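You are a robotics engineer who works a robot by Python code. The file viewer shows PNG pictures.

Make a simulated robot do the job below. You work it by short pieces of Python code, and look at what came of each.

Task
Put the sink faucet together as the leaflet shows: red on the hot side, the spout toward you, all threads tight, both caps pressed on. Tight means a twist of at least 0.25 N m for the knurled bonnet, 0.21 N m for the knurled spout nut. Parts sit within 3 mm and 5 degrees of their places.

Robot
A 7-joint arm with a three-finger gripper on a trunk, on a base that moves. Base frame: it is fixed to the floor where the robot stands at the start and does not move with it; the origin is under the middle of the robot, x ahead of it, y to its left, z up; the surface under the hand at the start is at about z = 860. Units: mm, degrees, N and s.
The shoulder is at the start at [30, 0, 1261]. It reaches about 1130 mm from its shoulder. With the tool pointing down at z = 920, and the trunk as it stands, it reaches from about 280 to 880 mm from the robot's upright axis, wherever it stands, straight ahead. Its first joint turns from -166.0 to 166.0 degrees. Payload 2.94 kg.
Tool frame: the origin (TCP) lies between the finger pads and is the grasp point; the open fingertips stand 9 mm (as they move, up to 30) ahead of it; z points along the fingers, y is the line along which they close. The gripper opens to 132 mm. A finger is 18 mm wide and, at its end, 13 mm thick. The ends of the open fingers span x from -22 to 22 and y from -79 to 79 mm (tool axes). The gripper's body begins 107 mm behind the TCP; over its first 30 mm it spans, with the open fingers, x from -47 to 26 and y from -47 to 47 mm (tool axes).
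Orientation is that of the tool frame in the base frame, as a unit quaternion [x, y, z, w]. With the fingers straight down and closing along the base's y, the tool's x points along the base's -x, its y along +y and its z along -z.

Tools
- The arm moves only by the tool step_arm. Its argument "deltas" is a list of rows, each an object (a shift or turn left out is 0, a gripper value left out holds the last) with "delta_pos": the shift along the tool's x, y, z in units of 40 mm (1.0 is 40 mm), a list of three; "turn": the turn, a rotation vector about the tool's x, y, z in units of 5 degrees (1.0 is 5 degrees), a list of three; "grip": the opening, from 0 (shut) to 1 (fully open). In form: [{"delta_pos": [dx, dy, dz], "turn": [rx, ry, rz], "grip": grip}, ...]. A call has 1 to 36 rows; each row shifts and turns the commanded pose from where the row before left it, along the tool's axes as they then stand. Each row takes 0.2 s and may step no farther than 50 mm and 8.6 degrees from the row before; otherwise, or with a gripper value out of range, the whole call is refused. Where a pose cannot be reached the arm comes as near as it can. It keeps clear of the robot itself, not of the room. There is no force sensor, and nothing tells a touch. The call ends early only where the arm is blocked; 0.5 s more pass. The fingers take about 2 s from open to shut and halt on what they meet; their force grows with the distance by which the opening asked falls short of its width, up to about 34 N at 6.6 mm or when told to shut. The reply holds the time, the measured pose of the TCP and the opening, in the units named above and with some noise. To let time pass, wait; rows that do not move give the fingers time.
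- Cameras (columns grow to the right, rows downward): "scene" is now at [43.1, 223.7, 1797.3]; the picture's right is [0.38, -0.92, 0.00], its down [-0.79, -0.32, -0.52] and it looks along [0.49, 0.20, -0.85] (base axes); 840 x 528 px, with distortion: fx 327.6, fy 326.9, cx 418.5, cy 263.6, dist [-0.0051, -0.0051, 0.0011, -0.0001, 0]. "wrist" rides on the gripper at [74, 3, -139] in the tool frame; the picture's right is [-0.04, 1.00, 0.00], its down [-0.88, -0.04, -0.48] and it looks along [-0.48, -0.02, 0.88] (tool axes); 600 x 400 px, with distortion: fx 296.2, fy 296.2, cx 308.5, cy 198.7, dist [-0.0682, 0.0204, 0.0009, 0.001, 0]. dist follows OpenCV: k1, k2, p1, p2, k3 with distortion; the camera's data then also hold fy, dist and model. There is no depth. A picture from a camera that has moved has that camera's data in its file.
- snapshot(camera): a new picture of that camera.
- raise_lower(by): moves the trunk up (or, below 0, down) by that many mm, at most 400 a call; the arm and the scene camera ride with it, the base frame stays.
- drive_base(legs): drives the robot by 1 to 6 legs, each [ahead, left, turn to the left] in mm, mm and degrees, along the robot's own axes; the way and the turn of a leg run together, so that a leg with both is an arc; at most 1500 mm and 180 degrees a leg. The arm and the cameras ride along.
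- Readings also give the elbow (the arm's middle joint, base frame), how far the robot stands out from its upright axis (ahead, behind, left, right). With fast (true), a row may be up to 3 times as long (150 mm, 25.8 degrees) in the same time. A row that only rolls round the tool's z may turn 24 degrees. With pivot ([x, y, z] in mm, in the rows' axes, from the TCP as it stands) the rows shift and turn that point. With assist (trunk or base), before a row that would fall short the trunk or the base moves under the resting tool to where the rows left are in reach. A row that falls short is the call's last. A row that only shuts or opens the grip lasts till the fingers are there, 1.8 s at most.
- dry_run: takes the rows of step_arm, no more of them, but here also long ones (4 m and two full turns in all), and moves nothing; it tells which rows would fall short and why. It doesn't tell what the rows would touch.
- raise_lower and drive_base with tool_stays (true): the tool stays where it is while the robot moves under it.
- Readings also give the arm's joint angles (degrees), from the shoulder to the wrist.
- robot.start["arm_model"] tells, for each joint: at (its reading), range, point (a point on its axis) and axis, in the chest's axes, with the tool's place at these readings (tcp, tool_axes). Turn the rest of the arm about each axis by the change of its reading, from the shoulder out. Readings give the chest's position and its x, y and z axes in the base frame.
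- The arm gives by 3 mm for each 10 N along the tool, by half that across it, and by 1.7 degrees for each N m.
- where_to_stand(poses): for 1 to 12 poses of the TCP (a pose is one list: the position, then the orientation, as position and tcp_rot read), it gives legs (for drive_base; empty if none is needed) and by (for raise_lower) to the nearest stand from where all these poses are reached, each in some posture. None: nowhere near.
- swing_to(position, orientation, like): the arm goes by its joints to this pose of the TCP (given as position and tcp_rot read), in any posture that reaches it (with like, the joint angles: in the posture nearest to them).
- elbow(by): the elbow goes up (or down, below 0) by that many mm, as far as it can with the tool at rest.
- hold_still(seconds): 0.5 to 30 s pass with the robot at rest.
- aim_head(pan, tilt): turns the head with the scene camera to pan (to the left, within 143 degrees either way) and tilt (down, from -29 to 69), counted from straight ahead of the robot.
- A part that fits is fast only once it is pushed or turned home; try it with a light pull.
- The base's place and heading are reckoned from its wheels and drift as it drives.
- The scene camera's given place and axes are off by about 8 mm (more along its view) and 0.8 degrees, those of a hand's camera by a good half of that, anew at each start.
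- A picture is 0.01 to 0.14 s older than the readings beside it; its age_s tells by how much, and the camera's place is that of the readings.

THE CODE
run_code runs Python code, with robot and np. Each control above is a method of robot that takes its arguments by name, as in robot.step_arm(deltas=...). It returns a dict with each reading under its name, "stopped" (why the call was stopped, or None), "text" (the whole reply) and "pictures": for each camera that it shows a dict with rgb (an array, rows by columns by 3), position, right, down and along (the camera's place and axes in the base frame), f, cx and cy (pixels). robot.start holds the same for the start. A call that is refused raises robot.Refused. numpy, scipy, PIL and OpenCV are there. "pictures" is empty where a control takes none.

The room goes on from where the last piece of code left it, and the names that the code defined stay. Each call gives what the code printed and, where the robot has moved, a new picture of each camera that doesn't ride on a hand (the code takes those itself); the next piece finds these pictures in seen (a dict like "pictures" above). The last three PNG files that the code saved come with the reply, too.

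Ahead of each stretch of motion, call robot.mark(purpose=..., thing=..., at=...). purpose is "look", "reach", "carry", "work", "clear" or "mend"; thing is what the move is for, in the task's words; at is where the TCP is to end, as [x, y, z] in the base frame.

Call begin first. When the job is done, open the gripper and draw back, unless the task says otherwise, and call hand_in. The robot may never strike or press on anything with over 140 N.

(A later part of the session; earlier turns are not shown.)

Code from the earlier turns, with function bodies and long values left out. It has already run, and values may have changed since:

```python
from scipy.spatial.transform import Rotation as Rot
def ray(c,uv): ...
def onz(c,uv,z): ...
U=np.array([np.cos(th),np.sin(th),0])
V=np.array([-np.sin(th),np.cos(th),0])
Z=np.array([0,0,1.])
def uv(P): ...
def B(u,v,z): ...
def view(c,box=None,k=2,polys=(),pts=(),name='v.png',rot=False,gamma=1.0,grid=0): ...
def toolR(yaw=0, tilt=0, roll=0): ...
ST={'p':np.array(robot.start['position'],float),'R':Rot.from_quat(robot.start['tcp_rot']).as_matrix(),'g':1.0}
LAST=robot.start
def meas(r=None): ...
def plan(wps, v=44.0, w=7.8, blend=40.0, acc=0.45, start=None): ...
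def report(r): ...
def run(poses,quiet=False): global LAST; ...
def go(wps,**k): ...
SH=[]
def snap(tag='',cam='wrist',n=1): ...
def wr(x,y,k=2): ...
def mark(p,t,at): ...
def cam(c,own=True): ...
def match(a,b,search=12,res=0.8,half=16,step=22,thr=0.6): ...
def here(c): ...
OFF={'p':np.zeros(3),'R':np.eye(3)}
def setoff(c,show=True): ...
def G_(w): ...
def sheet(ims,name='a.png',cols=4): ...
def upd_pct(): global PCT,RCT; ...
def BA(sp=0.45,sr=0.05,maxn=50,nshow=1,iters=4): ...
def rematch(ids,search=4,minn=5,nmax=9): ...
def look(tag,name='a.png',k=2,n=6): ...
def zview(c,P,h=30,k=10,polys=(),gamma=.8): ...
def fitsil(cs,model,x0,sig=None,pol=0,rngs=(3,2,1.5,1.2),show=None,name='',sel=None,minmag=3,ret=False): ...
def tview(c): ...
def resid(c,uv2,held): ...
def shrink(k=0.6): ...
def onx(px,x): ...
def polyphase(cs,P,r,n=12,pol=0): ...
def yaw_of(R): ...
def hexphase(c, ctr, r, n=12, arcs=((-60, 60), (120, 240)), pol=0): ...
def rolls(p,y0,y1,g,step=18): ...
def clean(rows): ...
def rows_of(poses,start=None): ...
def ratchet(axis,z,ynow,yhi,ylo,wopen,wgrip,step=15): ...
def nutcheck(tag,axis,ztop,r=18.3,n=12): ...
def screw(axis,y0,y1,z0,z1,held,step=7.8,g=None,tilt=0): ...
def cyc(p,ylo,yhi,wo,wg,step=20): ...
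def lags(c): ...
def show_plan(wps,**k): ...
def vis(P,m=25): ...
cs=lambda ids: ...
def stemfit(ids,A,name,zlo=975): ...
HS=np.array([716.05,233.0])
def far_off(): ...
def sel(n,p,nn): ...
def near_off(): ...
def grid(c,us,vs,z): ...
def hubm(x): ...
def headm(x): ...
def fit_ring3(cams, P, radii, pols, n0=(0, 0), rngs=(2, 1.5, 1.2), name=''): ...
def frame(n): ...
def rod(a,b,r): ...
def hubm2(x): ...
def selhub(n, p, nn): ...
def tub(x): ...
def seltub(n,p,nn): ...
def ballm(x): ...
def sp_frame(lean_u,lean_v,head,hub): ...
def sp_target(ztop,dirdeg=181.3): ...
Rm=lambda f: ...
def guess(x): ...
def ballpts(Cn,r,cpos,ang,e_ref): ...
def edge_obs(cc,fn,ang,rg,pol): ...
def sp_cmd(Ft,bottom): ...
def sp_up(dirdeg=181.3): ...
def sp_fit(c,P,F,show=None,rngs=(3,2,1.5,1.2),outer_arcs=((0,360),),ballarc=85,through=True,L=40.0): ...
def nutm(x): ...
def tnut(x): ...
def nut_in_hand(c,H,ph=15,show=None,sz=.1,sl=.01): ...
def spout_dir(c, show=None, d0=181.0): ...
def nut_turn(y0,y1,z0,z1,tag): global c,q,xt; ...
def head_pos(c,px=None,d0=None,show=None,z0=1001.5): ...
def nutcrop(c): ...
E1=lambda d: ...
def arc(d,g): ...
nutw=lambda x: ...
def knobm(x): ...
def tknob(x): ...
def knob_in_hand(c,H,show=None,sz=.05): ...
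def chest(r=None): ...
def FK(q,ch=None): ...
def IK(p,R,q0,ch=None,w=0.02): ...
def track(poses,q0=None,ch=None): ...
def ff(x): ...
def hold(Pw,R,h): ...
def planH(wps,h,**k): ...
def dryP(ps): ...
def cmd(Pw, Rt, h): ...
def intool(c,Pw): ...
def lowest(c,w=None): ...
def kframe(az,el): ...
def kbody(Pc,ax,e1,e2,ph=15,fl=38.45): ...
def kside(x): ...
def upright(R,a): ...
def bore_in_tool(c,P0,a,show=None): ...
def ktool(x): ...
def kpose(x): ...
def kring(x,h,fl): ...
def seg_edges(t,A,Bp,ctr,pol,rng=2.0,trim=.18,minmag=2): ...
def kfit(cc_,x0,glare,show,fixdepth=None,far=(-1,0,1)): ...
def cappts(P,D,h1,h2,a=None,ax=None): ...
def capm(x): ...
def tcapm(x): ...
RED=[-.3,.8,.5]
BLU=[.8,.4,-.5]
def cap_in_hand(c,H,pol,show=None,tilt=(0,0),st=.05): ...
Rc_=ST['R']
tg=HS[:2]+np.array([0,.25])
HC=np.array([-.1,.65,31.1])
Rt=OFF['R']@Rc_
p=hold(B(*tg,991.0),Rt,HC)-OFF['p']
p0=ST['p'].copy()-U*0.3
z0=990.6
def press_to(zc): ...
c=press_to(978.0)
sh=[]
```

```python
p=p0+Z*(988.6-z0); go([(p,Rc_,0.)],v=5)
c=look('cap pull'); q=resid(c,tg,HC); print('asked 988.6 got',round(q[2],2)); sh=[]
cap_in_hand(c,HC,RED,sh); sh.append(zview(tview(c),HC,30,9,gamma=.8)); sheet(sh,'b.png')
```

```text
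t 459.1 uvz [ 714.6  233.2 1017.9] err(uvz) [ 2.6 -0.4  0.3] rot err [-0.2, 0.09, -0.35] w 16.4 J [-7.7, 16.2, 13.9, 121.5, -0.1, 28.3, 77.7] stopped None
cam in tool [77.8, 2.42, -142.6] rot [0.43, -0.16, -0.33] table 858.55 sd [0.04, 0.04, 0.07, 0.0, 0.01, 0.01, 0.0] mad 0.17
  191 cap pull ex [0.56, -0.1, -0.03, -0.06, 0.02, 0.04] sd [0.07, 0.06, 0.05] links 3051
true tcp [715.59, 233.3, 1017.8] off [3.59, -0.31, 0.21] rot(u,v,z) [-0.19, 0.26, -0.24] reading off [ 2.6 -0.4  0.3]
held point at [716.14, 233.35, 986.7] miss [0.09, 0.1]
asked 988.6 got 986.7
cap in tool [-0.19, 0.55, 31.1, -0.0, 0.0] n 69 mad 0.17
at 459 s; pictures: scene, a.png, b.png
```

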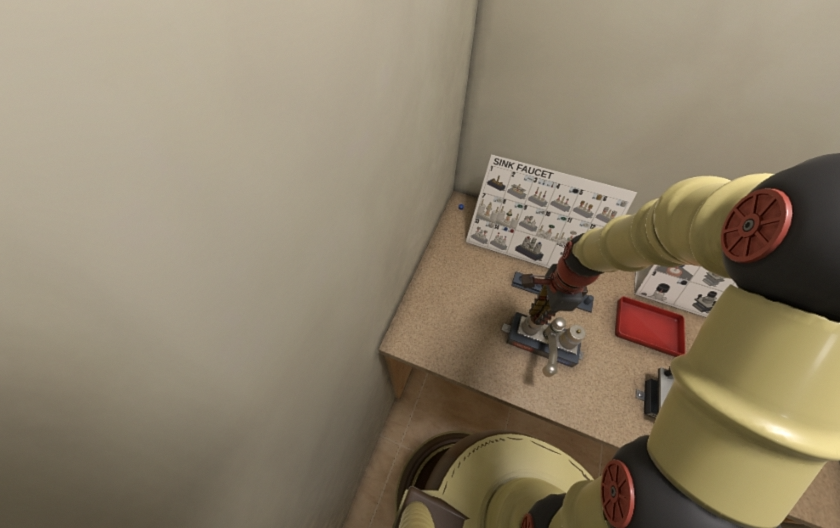

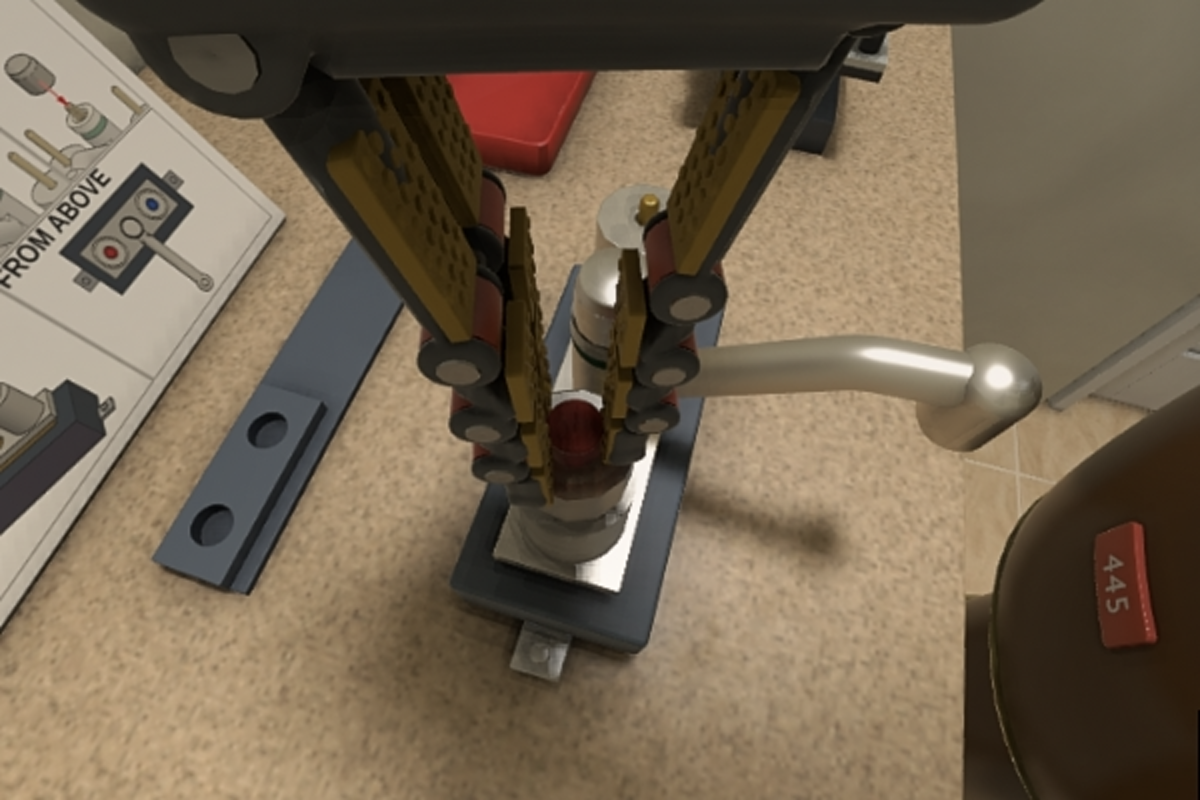

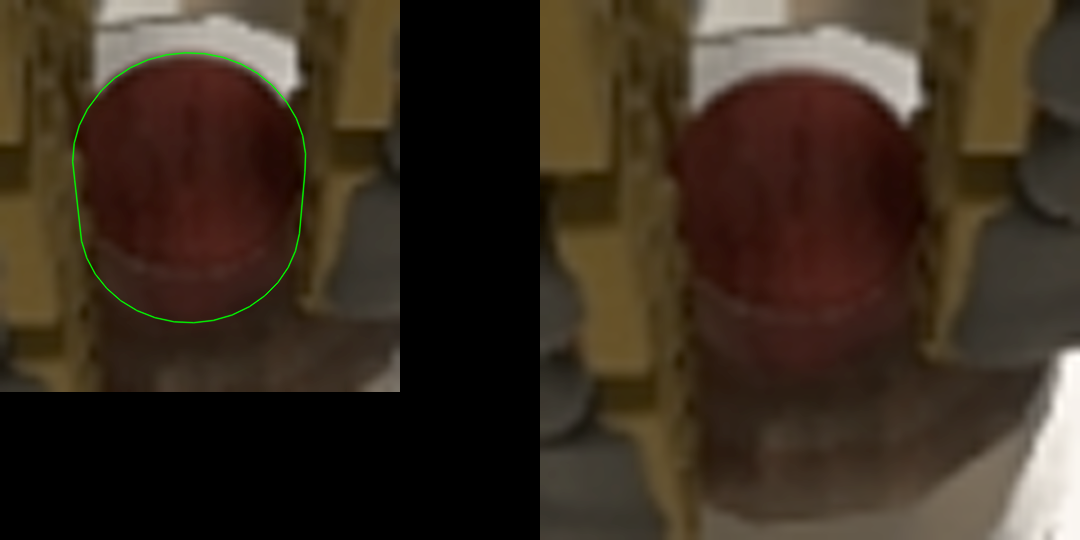

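```python
axis=np.array([*LAST['robot x, y, heading'][:2],0.]); print('base',uv(axis))
def raydist(c,px):
    p=np.array(c['position']); d=ray(c,px); d=d/np.linalg.norm(d[:2]); t=(axis-p)[:2]@d[:2]; q=p+d*t
    return np.linalg.norm((q-axis)[:2]),q[2]
for i,pts in ((184,[(1048,3),(960,150),(890,275),(850,380),(846,470)]),(186,[(1195,397),(1100,450),(1010,520),(970,570)]),(173,[(430,620),(395,690),(375,790),(770,660),(800,720),(810,790)])):
    print(i,[tuple(np.round(raydist(cam(SH[i]),wr(*p)))) for p in pts])
for i,pts in ((186,[(930,40),(930,300),(918,790)]),(184,[(718,370),(690,510),(622,790)]),(173,[(5,541),(300,587),(900,668)])):
    print(i,[np.round(uv(onz(cam(SH[i]),wr(*p),858.5))[:2]).tolist() for p in pts])
BC=np.array([1110.5,568.7])
for tilt in (0,5,10,15,18,20):
    R=toolR(1,tilt); P=hold(B(*BC,858.55),R,(0,.6,31))
    r=robot.where_to_stand(poses=[[*P.tolist(),*Rot.from_matrix(R).as_quat().tolist()]]); print(tilt,r['text'][:200])
ch=chest()
for du,dv in ((0,0),(30,60),(40,80),(40,100),(50,100)):
    out=[]
    for tilt in (0,4,8,12,16,20):
        R=toolR(1,tilt); P=hold(B(*BC,858.55),R,(0,.6,31))
        q,e=IK(P,R,np.array([-25,70,10,30,0,70,20.]),(ch[0]+U*du+V*dv,ch[1]),w=.001); out.append((tilt,round(e),round(q[3])))
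    print(du,dv,out)
```

```text
base [242.5 174.6   0. ]
184 [(np.float64(203.0), np.float64(937.0)), (np.float64(200.0), np.float64(871.0)), (np.float64(194.0), np.float64(782.0)), (np.float64(174.0), np.float64(664.0)), (np.float64(126.0), np.float64(526.0))]
186 [(np.float64(198.0), np.float64(893.0)), (np.float64(196.0), np.float64(813.0)), (np.float64(178.0), np.float64(680.0)), (np.float64(150.0), np.float64(573.0))]
173 [(np.float64(158.0), np.float64(713.0)), (np.float64(181.0), np.float64(791.0)), (np.float64(183.0), np.float64(875.0)), (np.float64(195.0), np.float64(783.0)), (np.float64(207.0), np.float64(841.0)), (np.float64(199.0), np.float64(895.0))]
186 [[531.0, -386.0], [525.0, -31.0], [516.0, 289.0]]
184 [[516.0, 250.0], [514.0, 307.0], [514.0, 393.0]]
173 [[509.0, 573.0], [514.0, 440.0], [524.0, 48.0]]
0 legs: [[150.0, 75.0, 0.0]]
by: 100.0
5 legs: [[150.0, 75.0, 0.0]]
by: 100.0
10 legs: [[150.0, 75.0, 0.0]]
by: 100.0
15 legs: [[150.0, 75.0, 0.0]]
by: 100.0
18 legs: [[150.0, 75.0, 0.0]]
by: 100.0
20 legs: [[150.0, 75.0, 0.0]]
by: 100.0
0 0 [(0, 48, 16), (4, 34, 16), (8, 20, 16), (12, 7, 16), (16, 0, 20), (20, 0, 25)]
30 60 [(0, 9, 16), (4, 0, 21), (8, 0, 28), (12, 0, 33), (16, 0, 37), (20, 0, 40)]
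40 80 [(0, 0, 20), (4, 0, 28), (8, 0, 33), (12, 0, 38), (16, 0, 42), (20, 0, 44)]
40 100 [(0, 0, 23), (4, 0, 30), (8, 0, 36), (12, 0, 40), (16, 0, 43), (20, 0, 46)]
50 100 [(0, 0, 27), (4, 0, 33), (8, 0, 38), (12, 0, 42), (16, 0, 46), (20, 0, 48)]
at 459 s; pictures: scene
```

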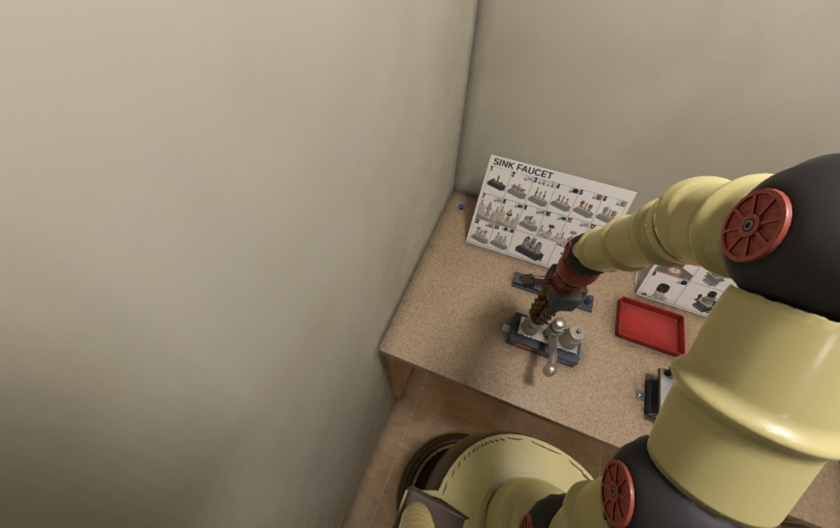

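```python
o=B(3.6,-.3,2.3)-B(0,0,0); OFF['p']=o.copy()
mark('clear','red cap',B(716,236,1066))
p=p0+Z*(986.7-z0)
run([(p,Rc_,G_(24)),(p,Rc_,G_(30)),(p,Rc_,G_(30)),(p,Rc_,G_(30))],quiet=True); print(LAST['width'])
if LAST['width']>22:
    go([(p+Z*50+V*4,Rc_,G_(30))],v=25)
    c=look('red cap on'); sh=[]
    def capz(x): return cappts(B(x[0],x[1],x[2]),17.69,11.5,15.1)
    fitsil(cs([c['id']]),capz,[*tg,986.6],sig=[.3,.3,5],pol=RED,show=sh,name='red on',rngs=(2,1.5,1.2)); sh.append(zview(cam(c),B(*tg,985),40,7)); sheet(sh,'b.png')
```

```text
29.2
t 461.4 uvz [ 717.2  237.5 1067.6] err(uvz) [ 5.2 -0.1  1.9] rot err [0.09, -0.13, -0.35] w 29.2 J [-8.1, 12.5, 11.8, 121.9, 0.2, 33.3, 77.9] stopped None
cam in tool [77.79, 2.41, -142.6] rot [0.43, -0.16, -0.33] table 858.55 sd [0.04, 0.04, 0.07, 0.0, 0.01, 0.01, 0.0] mad 0.17
  192 red cap on ex [-0.28, -0.33, 0.27, -0.01, -0.03, 0.09] sd [0.09, 0.07, 0.06] links 2460
true tcp [716.5, 237.11, 1067.76] off [4.5, -0.49, 2.08] rot(u,v,z) [0.02, -0.17, -0.24] reading off [ 5.2 -0.1  1.9]
red on [715.83, 234.1, 988.71] n 77 mad 0.1
at 461 s; pictures: scene, a.png, b.png
```

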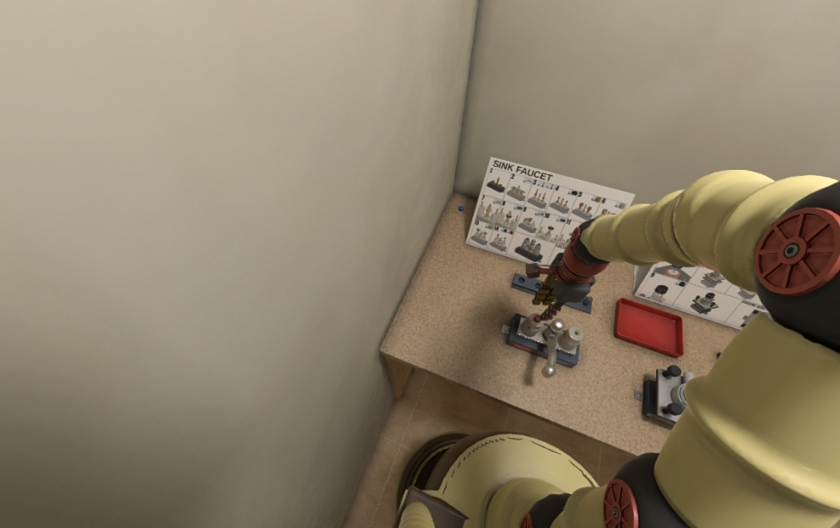

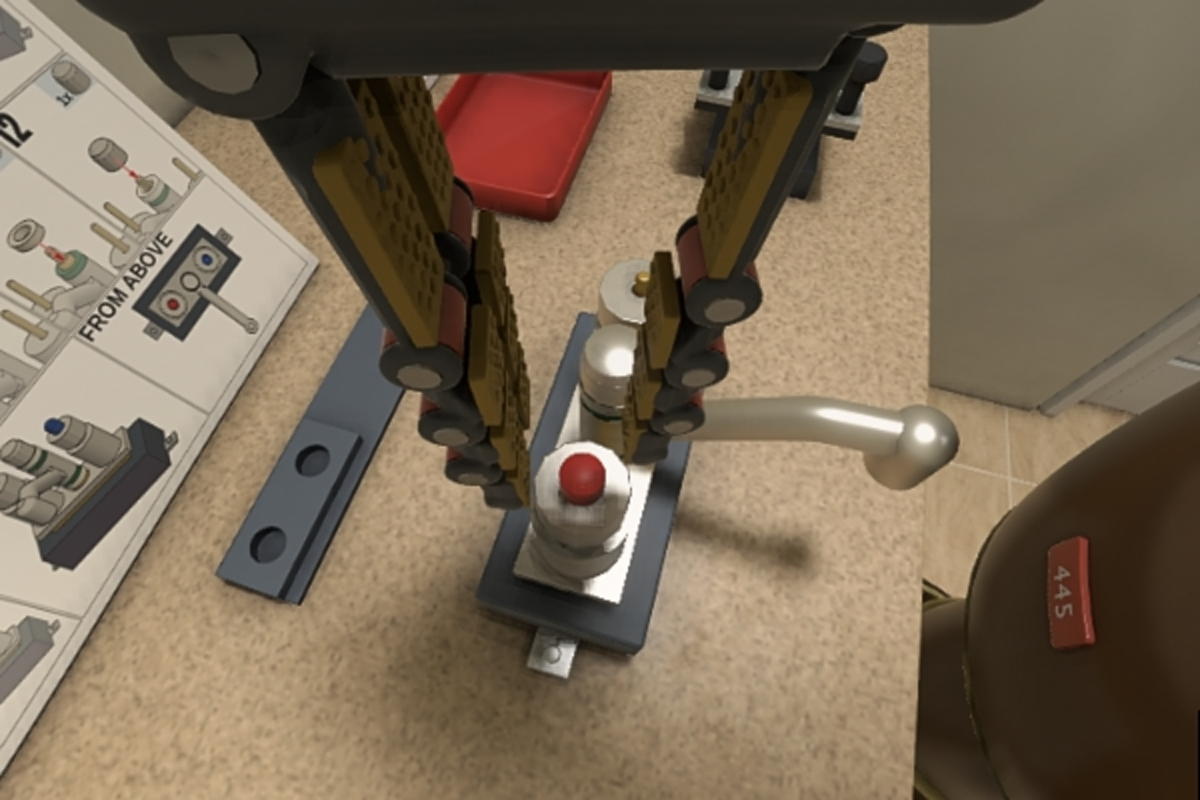

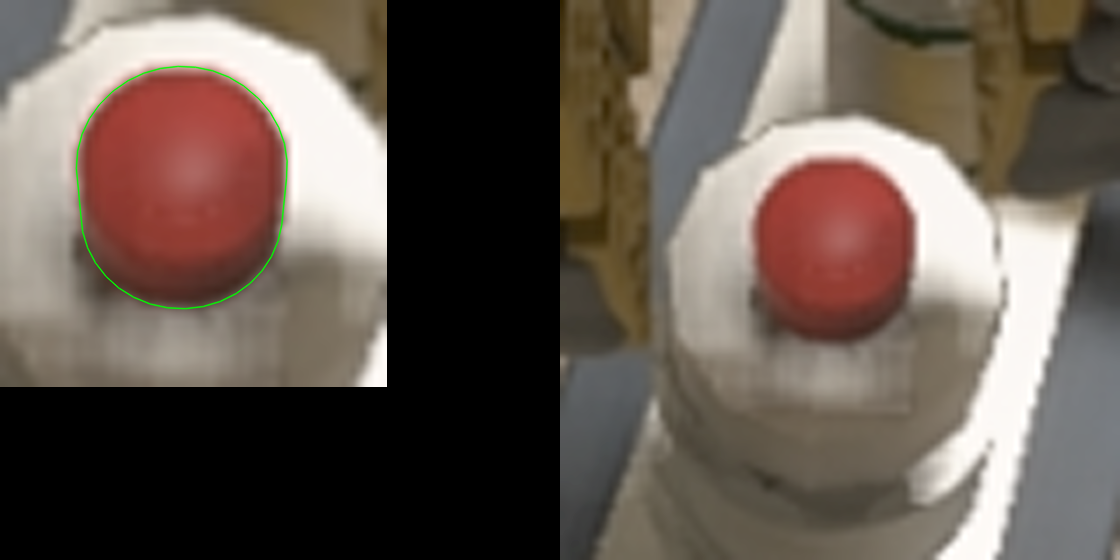

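```python
b0=np.array(LAST['robot x, y, heading']); h=np.radians(b0[2]); d=U*35+V*95
leg=[float(d[0]*np.cos(h)+d[1]*np.sin(h)),float(-d[0]*np.sin(h)+d[1]*np.cos(h)),0.]; print(leg)
mark('reach','blue cap',B(*BC,889))
pm0,Rm0=meas(LAST); cmd0=(ST['p'].copy(),ST['R'].copy())
r=robot.drive_base(legs=[leg]); print(r['text'][:900]); LAST=r
b1=np.array(r['robot x, y, heading']); Rb=Rot.from_euler('z',b1[2]-b0[2],degrees=True).as_matrix()
ST['p']=np.r_[b1[:2],0]+Rb@(cmd0[0]-np.r_[b0[:2],0]); ST['R']=Rb@cmd0[1]
report(r); print('base',uv(np.r_[b1[:2],0]))
c=snap('after drive',n=6); upd_pct(); view(c,k=2,name='a.png',rot=True)
m=match(SH[192],c,search=14); print(len(m),np.median(m[:,4:6],0) if len(m) else None, np.std(m[:,4:6],0) if len(m) else None)
```

```text
[35.33139865246893, 94.87724842795727, 0.0]
t: 463.0
position: [468.3, 678.1, 1066.3]
tcp_rot: [0.328, 0.945, 0.0, 0.001]
width: 29.2
joint angles: [-8.2, 12.6, 11.8, 121.9, 0.1, 33.4, 78.0]
elbow: [261.2, 505.2, 1660.6]
trunk travel left (down, up): [-317.0, 223.0]
robot x, y, heading: [100.0, 371.8, 31.8]
stands out: [532.0, 299.0, 306.0, 270.0]
chest position: [101.5, 376.8, 1252.6]
chest axes: [[0.8504, 0.5262, -0.0045], [-0.5262, 0.8504, -0.0027], [0.0024, 0.0047, 1.0]]
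head pan, tilt: [22.4, 58.2]
t 463.0 uvz [ 754.8  330.9 1066.3] err(uvz) [4.6 4.9 0.6] rot err [-0.13, -0.06, -0.25] w 29.2 J [-8.2, 12.6, 11.8, 121.9, 0.1, 33.4, 78.0] stopped None
base [280.5 263.8   0. ]
129 [-0.  -0.8] [0.2 0.2]
at 463 s; pictures: scene, a.png
```

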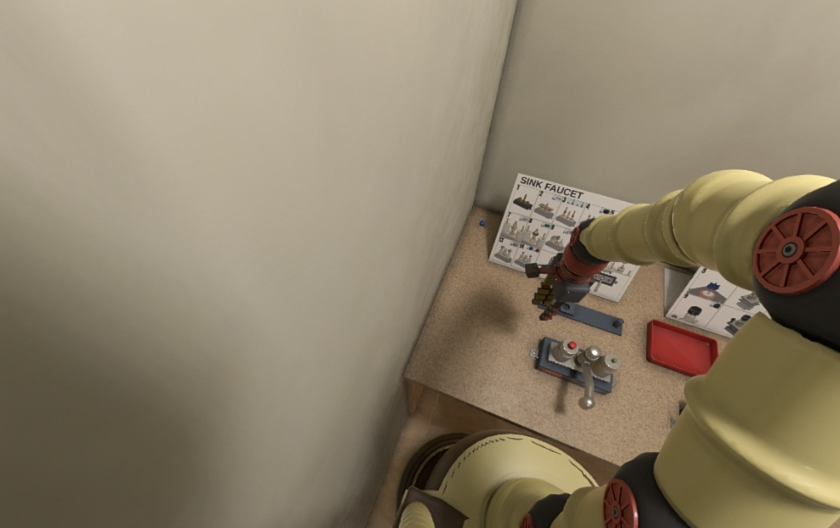

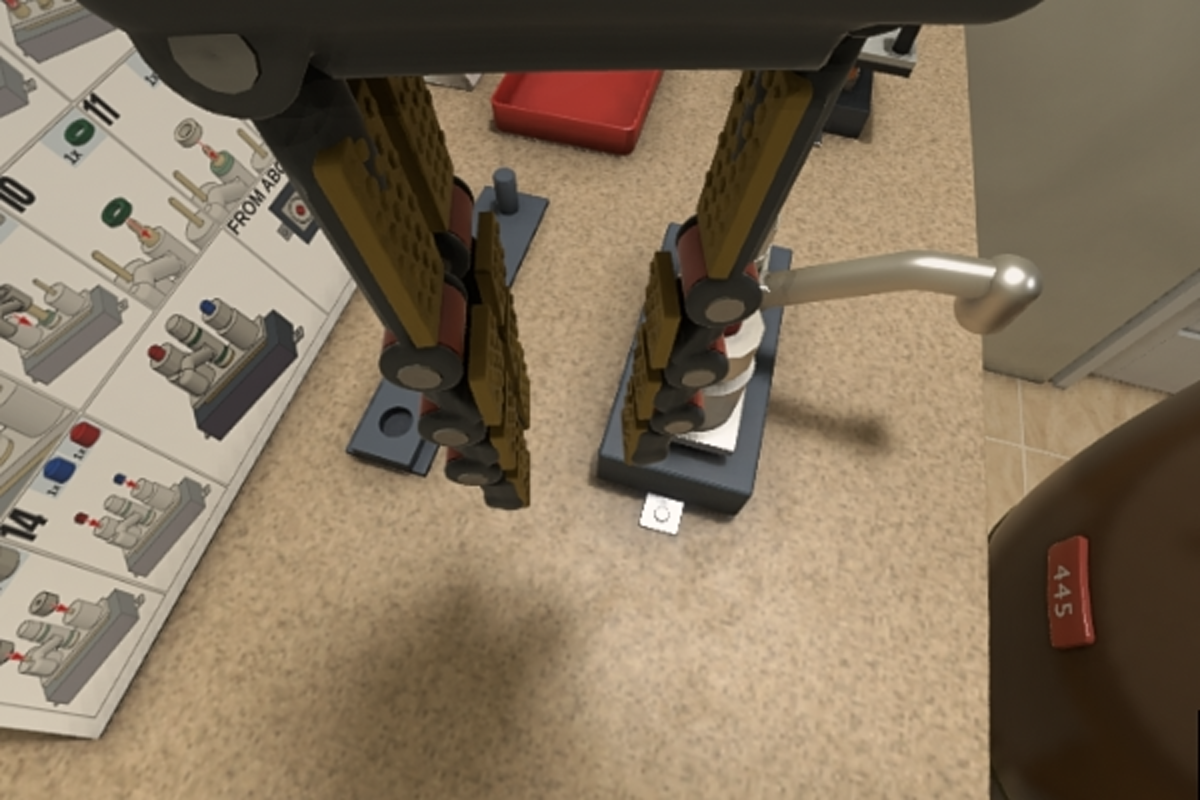

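```python
rematch([c['id']]); BA(); setoff(c)
o=OFF['p']+U*1.5+V*1.0
Rb_=toolR(1,3,-1.5); HB_=np.array([0,.6,31.1]); Pg=hold(B(*BC,858.55),Rb_,HB_); print(uv(Pg),uv(Pg-Rb_[:,2]*120),uv(Pg-Rb_[:,2]*268))
Rcm=OFF['R'].T@Rb_
W=[(B(800,440,1010)-o,toolR(-25,1),G_(30)),(B(880,555,945)-o,Rcm,None),(B(965,566,925)-o,Rcm,None)]
ps=plan(W,v=40); rest=plan([(Pg+Z*25-o,Rcm,None),(Pg-o,Rcm,None)],start=ps[-1],v=25,blend=10)
for (P,R,g),(q,e) in zip(ps+rest,track(ps+rest)):
    print(np.round(uv(P+o)).tolist(),np.round(q).tolist(),round(e,1),'cam',np.round(uv(P+o+R@np.array([103,0,-130]))).tolist())
dryP(ps+rest)
ims=[view(SH[i],k=1.5,name=None,rot=True) for i in (25,31,32,88)]; sheet(ims,'a.png',cols=2)
```

```text
cam in tool [77.8, 2.41, -142.6] rot [0.43, -0.16, -0.33] table 858.55 sd [0.04, 0.04, 0.07, 0.0, 0.01, 0.01, 0.0] mad 0.17
  193 after drive ex [-0.93, 0.52, 0.09, 0.02, -0.03, 0.1] sd [0.09, 0.09, 0.06] links 2055
true tcp [753.92, 332.43, 1066.83] off [3.81, 6.52, 1.14] rot(u,v,z) [-0.1, -0.03, -0.11] reading off [4.6 4.9 0.6]
[1108.9  567.3  889.6] [1102.7  564.  1009.4] [1095.   560.  1157.1]
[759.0, 342.0, 1062.0] [-9.0, 14.0, 12.0, 121.0, -0.0, 33.0, 75.0] 0.0 cam [717.0, 436.0, 1192.0]
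[766.0, 358.0, 1053.0] [-11.0, 15.0, 12.0, 120.0, -0.0, 32.0, 71.0] 0.0 cam [713.0, 447.0, 1183.0]
[774.0, 377.0, 1044.0] [-13.0, 17.0, 13.0, 118.0, -1.0, 31.0, 65.0] 0.0 cam [709.0, 458.0, 1173.0]
[781.0, 396.0, 1034.0] [-15.0, 19.0, 13.0, 116.0, -1.0, 31.0, 60.0] 0.0 cam [706.0, 467.0, 1163.0]
[789.0, 414.0, 1024.0] [-17.0, 21.0, 13.0, 115.0, -1.0, 31.0, 54.0] 0.0 cam [704.0, 475.0, 1152.0]
[798.0, 432.0, 1014.0] [-19.0, 24.0, 13.0, 113.0, -1.0, 30.0, 48.0] 0.0 cam [705.0, 482.0, 1142.0]
[813.0, 458.0, 1000.0] [-21.0, 27.0, 13.0, 109.0, -1.0, 30.0, 43.0] 0.0 cam [714.0, 495.0, 1127.0]
[833.0, 488.0, 983.0] [-23.0, 31.0, 12.0, 105.0, -1.0, 30.0, 38.0] 0.0 cam [729.0, 512.0, 1110.0]
[854.0, 518.0, 966.0] [-25.0, 35.0, 12.0, 100.0, -1.0, 30.0, 33.0] 0.0 cam [747.0, 529.0, 1092.0]
[878.0, 545.0, 950.0] [-26.0, 40.0, 11.0, 95.0, 0.0, 31.0, 26.0] 0.0 cam [769.0, 542.0, 1075.0]
[913.0, 559.0, 937.0] [-26.0, 45.0, 9.0, 89.0, 0.0, 34.0, 24.0] 0.0 cam [803.0, 553.0, 1062.0]
[948.0, 564.0, 929.0] [-25.0, 50.0, 7.0, 82.0, 0.0, 37.0, 23.0] 0.0 cam [838.0, 558.0, 1054.0]
[965.0, 566.0, 925.0] [-24.0, 52.0, 6.0, 79.0, 0.0, 39.0, 23.0] 0.0 cam [856.0, 560.0, 1049.0]
[976.0, 566.0, 924.0] [-24.0, 54.0, 6.0, 77.0, 0.0, 40.0, 23.0] 0.0 cam [867.0, 560.0, 1049.0]
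[998.0, 566.0, 923.0] [-23.0, 57.0, 5.0, 73.0, 0.0, 42.0, 22.0] 0.0 cam [889.0, 561.0, 1047.0]
[1023.0, 567.0, 921.0] [-23.0, 60.0, 3.0, 68.0, 0.0, 45.0, 21.0] 0.0 cam [914.0, 561.0, 1045.0]
[1048.0, 567.0, 919.0] [-22.0, 64.0, 1.0, 63.0, 1.0, 49.0, 20.0] 0.0 cam [938.0, 561.0, 1043.0]
[1072.0, 567.0, 917.0] [-21.0, 69.0, -1.0, 56.0, 1.0, 53.0, 20.0] 0.0 cam [963.0, 561.0, 1042.0]
[1097.0, 567.0, 915.0] [-21.0, 74.0, -3.0, 49.0, 1.0, 57.0, 19.0] 0.0 cam [988.0, 561.0, 1040.0]
[1109.0, 567.0, 901.0] [-20.0, 78.0, -4.0, 44.0, 1.0, 59.0, 19.0] 0.0 cam [999.0, 561.0, 1025.0]
[1109.0, 567.0, 890.0] [-20.0, 79.0, -4.0, 43.0, 1.0, 59.0, 19.0] 0.0 cam [999.0, 561.0, 1014.0]
21 rows; every row is in reach
at 463 s; pictures: scene, a.png
```

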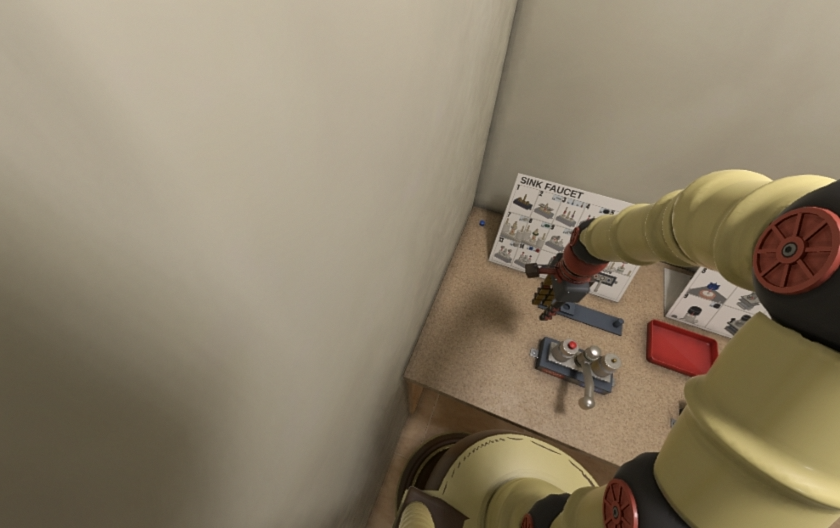

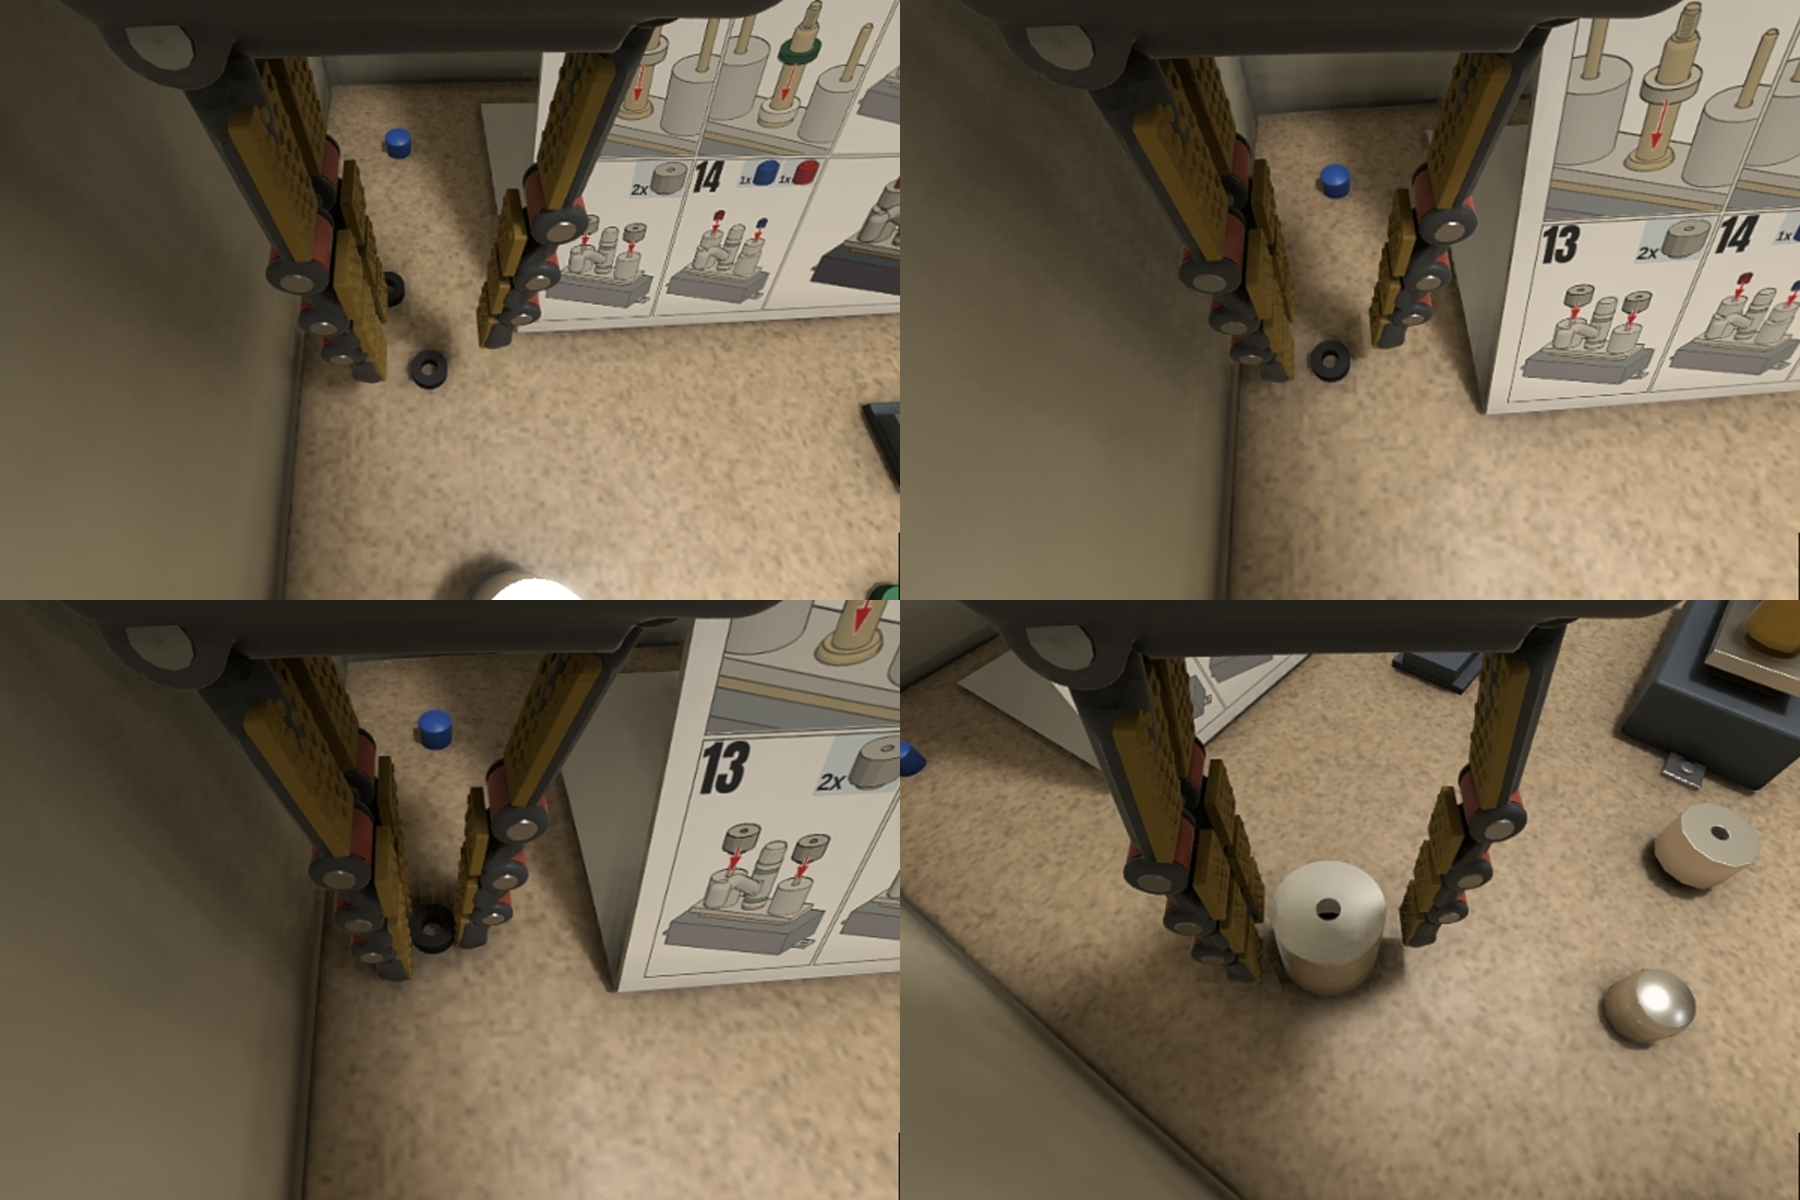

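```python
W=[(B(800,440,1010)-o,toolR(-25,1),G_(30)),(B(885,548,945)-o,Rcm,None),(B(975,560,922)-o,Rcm,None,30)]
go(W,v=40)
c=look('slot mouth'); sh=[]
x=fitsil(cs([c['id'],32,31]),capm,[*BC,17.6,11.5,15.1],sig=[20,20,.05,.05,.05],pol=BLU,show=sh,name='blue',rngs=(2,1.5,1.2)); sheet(sh,'b.png')
pp,RR=here(c); print(np.round(uv(RR[:,2]),3).tolist(),np.round(uv(Rb_[:,2]),3).tolist(),yaw_of(RR))
```

```text
t 466.3 uvz [970.6 557.  923.6] err(uvz) [0.9 4.5 2.7] rot err [-0.07, -0.03, -0.33] w 29.2 J [-23.6, 51.9, 8.3, 77.3, 0.5, 38.8, 22.3] stopped None
cam in tool [77.79, 2.41, -142.58] rot [0.43, -0.16, -0.33] table 858.55 sd [0.04, 0.04, 0.06, 0.0, 0.01, 0.01, 0.0] mad 0.17
  194 slot mouth ex [0.03, 0.82, 0.68, -0.05, 0.05, 0.02] sd [0.12, 0.12, 0.08] links 375
true tcp [971.63, 557.67, 923.85] off [1.94, 5.19, 2.99] rot(u,v,z) [-0.07, 0.12, -0.25] reading off [0.9 4.5 2.7]
blue [1110.57, 568.58, 17.6, 11.5, 15.1] n 226 mad 0.08
[0.049, 0.028, -0.998] [0.052, 0.027, -0.998] 0.8640478535208445
at 466 s; pictures: scene, a.png, b.png
```

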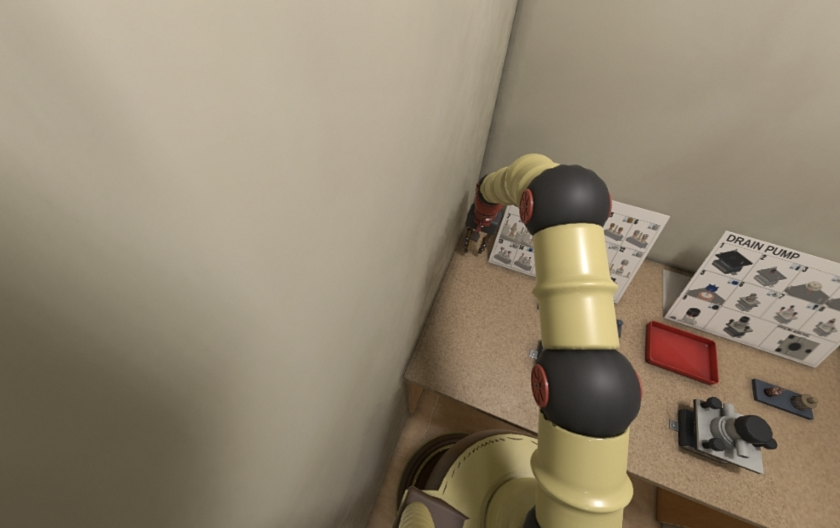

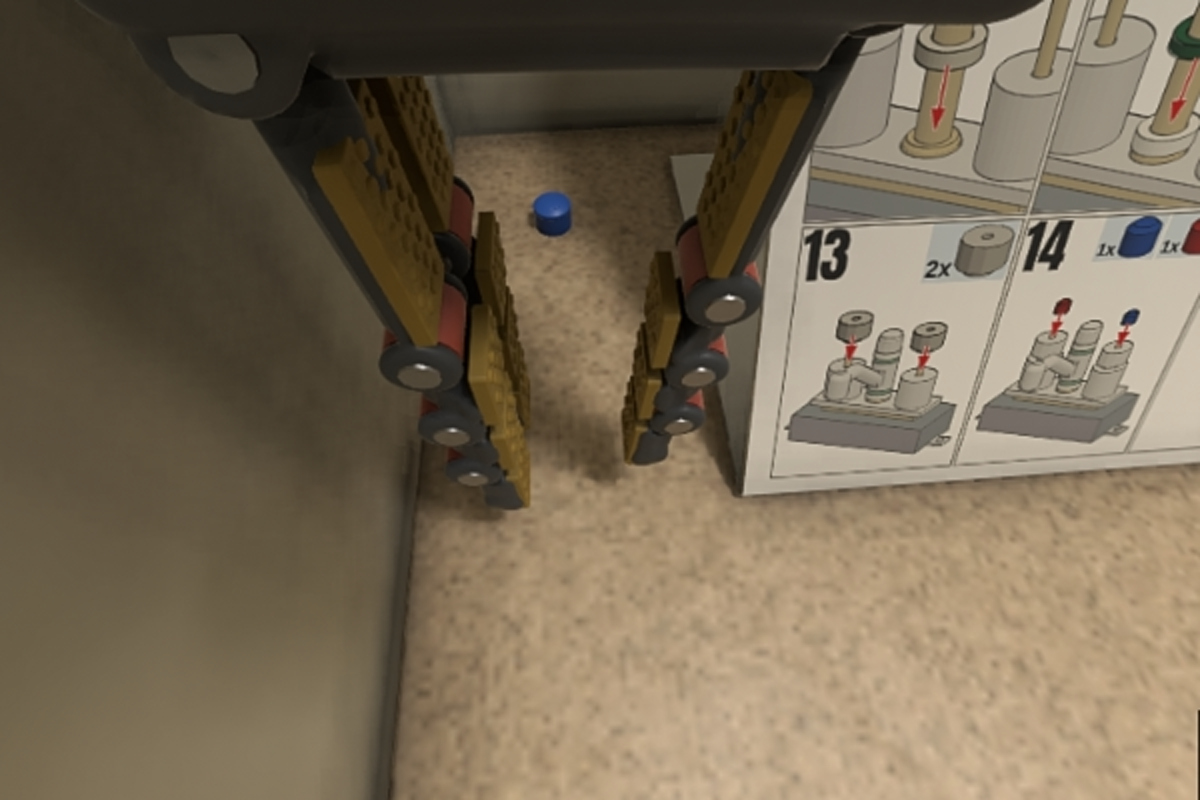

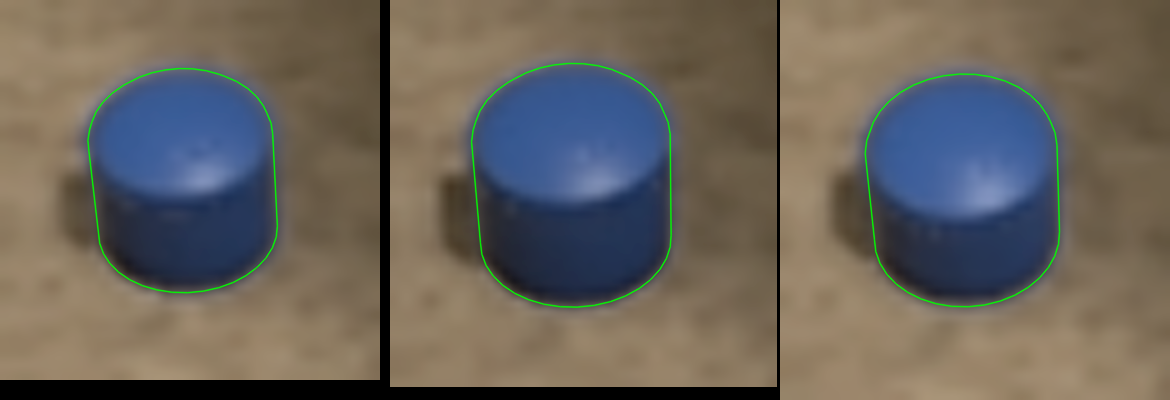

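```python
cc=cam(c)
for nm,p in (('leaf front',(742,496)),('leaf back',(670,157)),('wall',(420,440)),('wall',(388,790)),('corner',(455,137))):
    print(nm,np.round(uv(onz(cc,wr(*p),858.55)),1))
# leaflet's left edge higher up, on its front plane u=967+0.6 dz
def onleaf(c,px):
    p=uv(np.array(c['position'])); d=uv(ray(c,px)*1000)/1000; t=(967+.6*(p[2]-858.6)-p[0])/(d[0]-.6*d[2]); return p+d*t
print(onleaf(cc,wr(742,496)),onleaf(cc,wr(771,235)))
c32=cam(SH[32]); print(onleaf(c32,wr(617,390,1.5)),onleaf(c32,wr(686,22,1.5)))
for i in (176,177): print(i,onleaf(cam(SH[i]),wr(*{176:(583,75),177:(581,75)}[i])),onleaf(cam(SH[i]),wr(*{176:(540,331),177:(540,326)}[i])))
print('earlier hand places',[np.round(uv(here(SH[i])[0]),1).tolist() for i in (31,32)],[round(yaw_of(here(SH[i])[1]),1) for i in (31,32)])
```

```text
leaf front [965.8 499.2 858.6]
leaf back [1158.9  505.9  858.6]
wall [993.  620.4 858.6]
wall [876.  617.4 858.6]
corner [1183.2  623.8  858.6]
[966.3 498.9 857.4] [1015.1  499.4  938.7]
[966.5 498.  857.7] [1031.5  501.   966.1]
176 [1099.   508.8 1078.7] [969.  501.3 862. ]
177 [1096.   509.4 1073.5] [968.7 502.3 861.5]
earlier hand places [[993.8, 568.2, 929.9], [994.8, 570.5, 889.6]] [np.float64(1.4), np.float64(1.3)]
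at 466 s; pictures: none, as the robot has not moved
```

```python
BC=np.array([1110.57,568.6]); Pg=hold(B(*BC,858.55),Rb_,HB_); o=OFF['p'].copy(); Rcm=OFF['R'].T@Rb_
go([(B(1005,564,921)-o,Rcm,None),(Pg+Z*22-V*.5-o,Rcm,None)],v=20,blend=12)
c=look('above blue cap'); sh=[]
x=fitsil(cs([c['id']]),capm,[*BC,17.6,11.5,15.1],sig=[20,20,.05,.05,.05],pol=BLU,show=sh,name='blue',rngs=(2,1.5,1.2)); sheet(sh,'b.png')
print(intool(c,B(*x[:2],858.55)),lowest(c))
```

```text
t 468.6 uvz [1111.6  565.5  908.7] err(uvz) [4.6 4.1 0.1] rot err [-0.02, 0.15, -0.32] w 29.2 J [-20.3, 76.8, -2.6, 42.4, 0.6, 59.6, 19.1] stopped None
cam in tool [77.78, 2.41, -142.57] rot [0.43, -0.16, -0.33] table 858.55 sd [0.04, 0.04, 0.06, 0.0, 0.01, 0.01, 0.0] mad 0.17
  195 above blue cap ex [-0.21, 0.56, 0.75, 0.03, 0.0, -0.01] sd [0.18, 0.19, 0.23] links 62
true tcp [1111.41, 565.78, 909.57] off [4.38, 4.32, 0.98] rot(u,v,z) [0.03, 0.12, -0.35] reading off [4.6 4.1 0.1]
blue [1110.42, 568.72, 17.6, 11.5, 15.1] n 89 mad 0.17
[ 3.6  1.5 51. ] [np.float64(20.5), np.float64(22.8), np.float64(20.3), np.float64(21.3)]
at 469 s; pictures: scene, a.png, b.png
```

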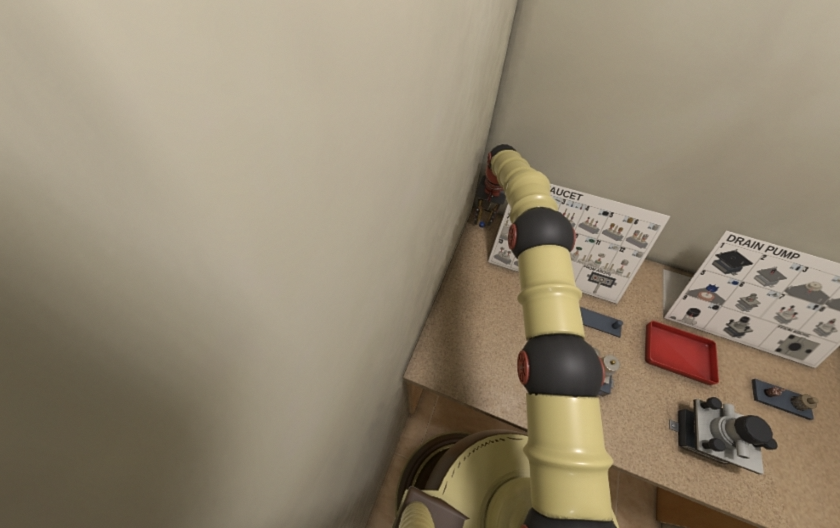

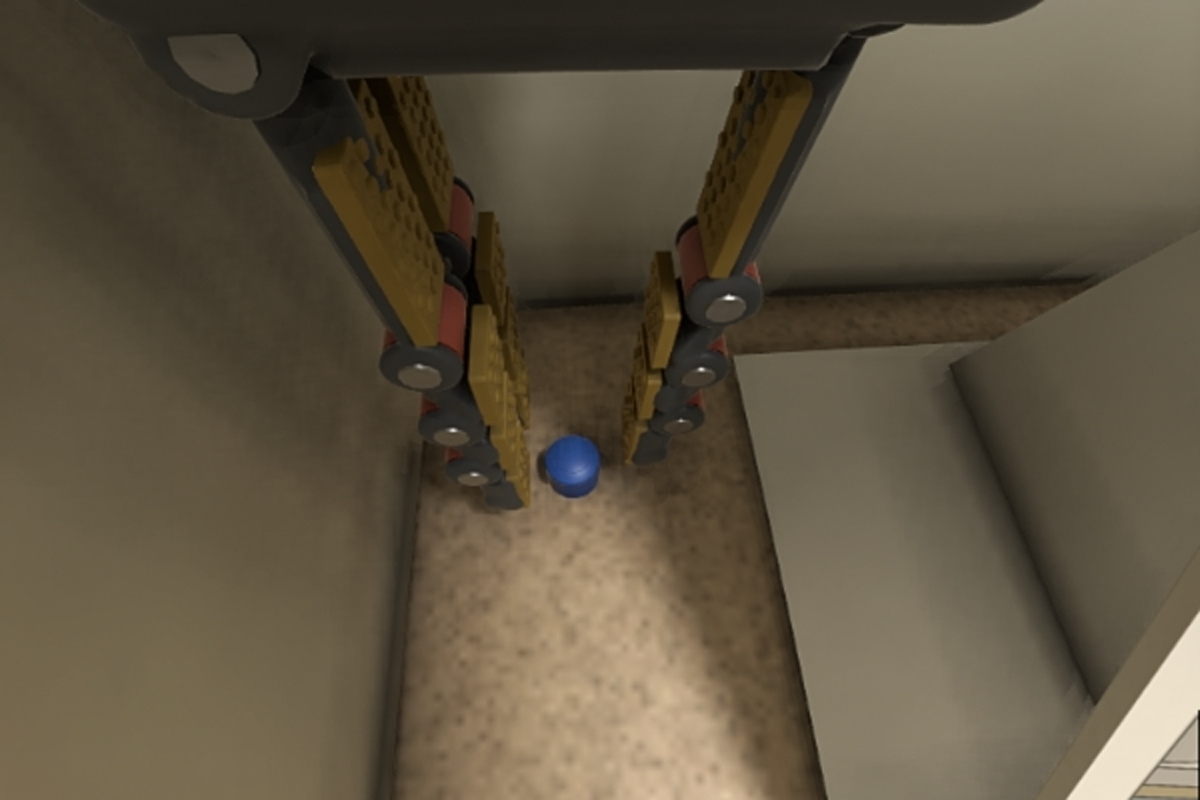

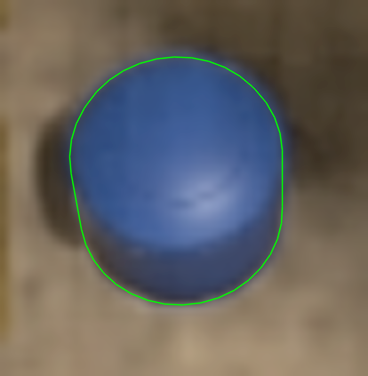

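```python
BC=np.array([1110.5,568.65]); HB_=np.array([.35,.75,32.0])
p,R=cmd(B(*BC,858.55),Rb_,HB_); R=Rcm
go([(p,R,G_(26))],v=10)
c=look('around blue cap'); sh=[]
x=fitsil(cs([c['id']]),capm,[*BC,17.6,11.5,15.1],sig=[20,20,.05,.05,.05],pol=BLU,show=sh,name='blue',rngs=(2,1.5,1.2)); sheet(sh,'b.png')
print(np.round(intool(c,B(*x[:2],858.55)),2).tolist(),lowest(c))
```

```text
t 469.8 uvz [1109.3  566.7  891.7] err(uvz) [4.5 4.  2.2] rot err [0.19, -0.14, -0.32] w 26.3 J [-20.4, 77.7, -1.9, 42.2, 0.5, 57.9, 19.3] stopped None
cam in tool [77.78, 2.41, -142.56] rot [0.43, -0.16, -0.33] table 858.55 sd [0.04, 0.04, 0.06, 0.0, 0.01, 0.01, 0.0] mad 0.17
  196 around blue cap ex [0.04, 0.34, 0.16, 0.01, -0.0, 0.0] sd [0.17, 0.18, 0.2] links 63
true tcp [1109.4, 566.62, 890.72] off [4.58, 3.9, 1.21] rot(u,v,z) [0.07, -0.22, -0.36] reading off [4.5 4.  2.2]
blue [1110.31, 568.83, 17.59, 11.5, 15.1] n 100 mad 0.26
[0.94, 1.28, 32.22] [np.float64(1.6), np.float64(4.2), np.float64(1.6), np.float64(2.7)]
at 470 s; pictures: scene, a.png, b.png
```

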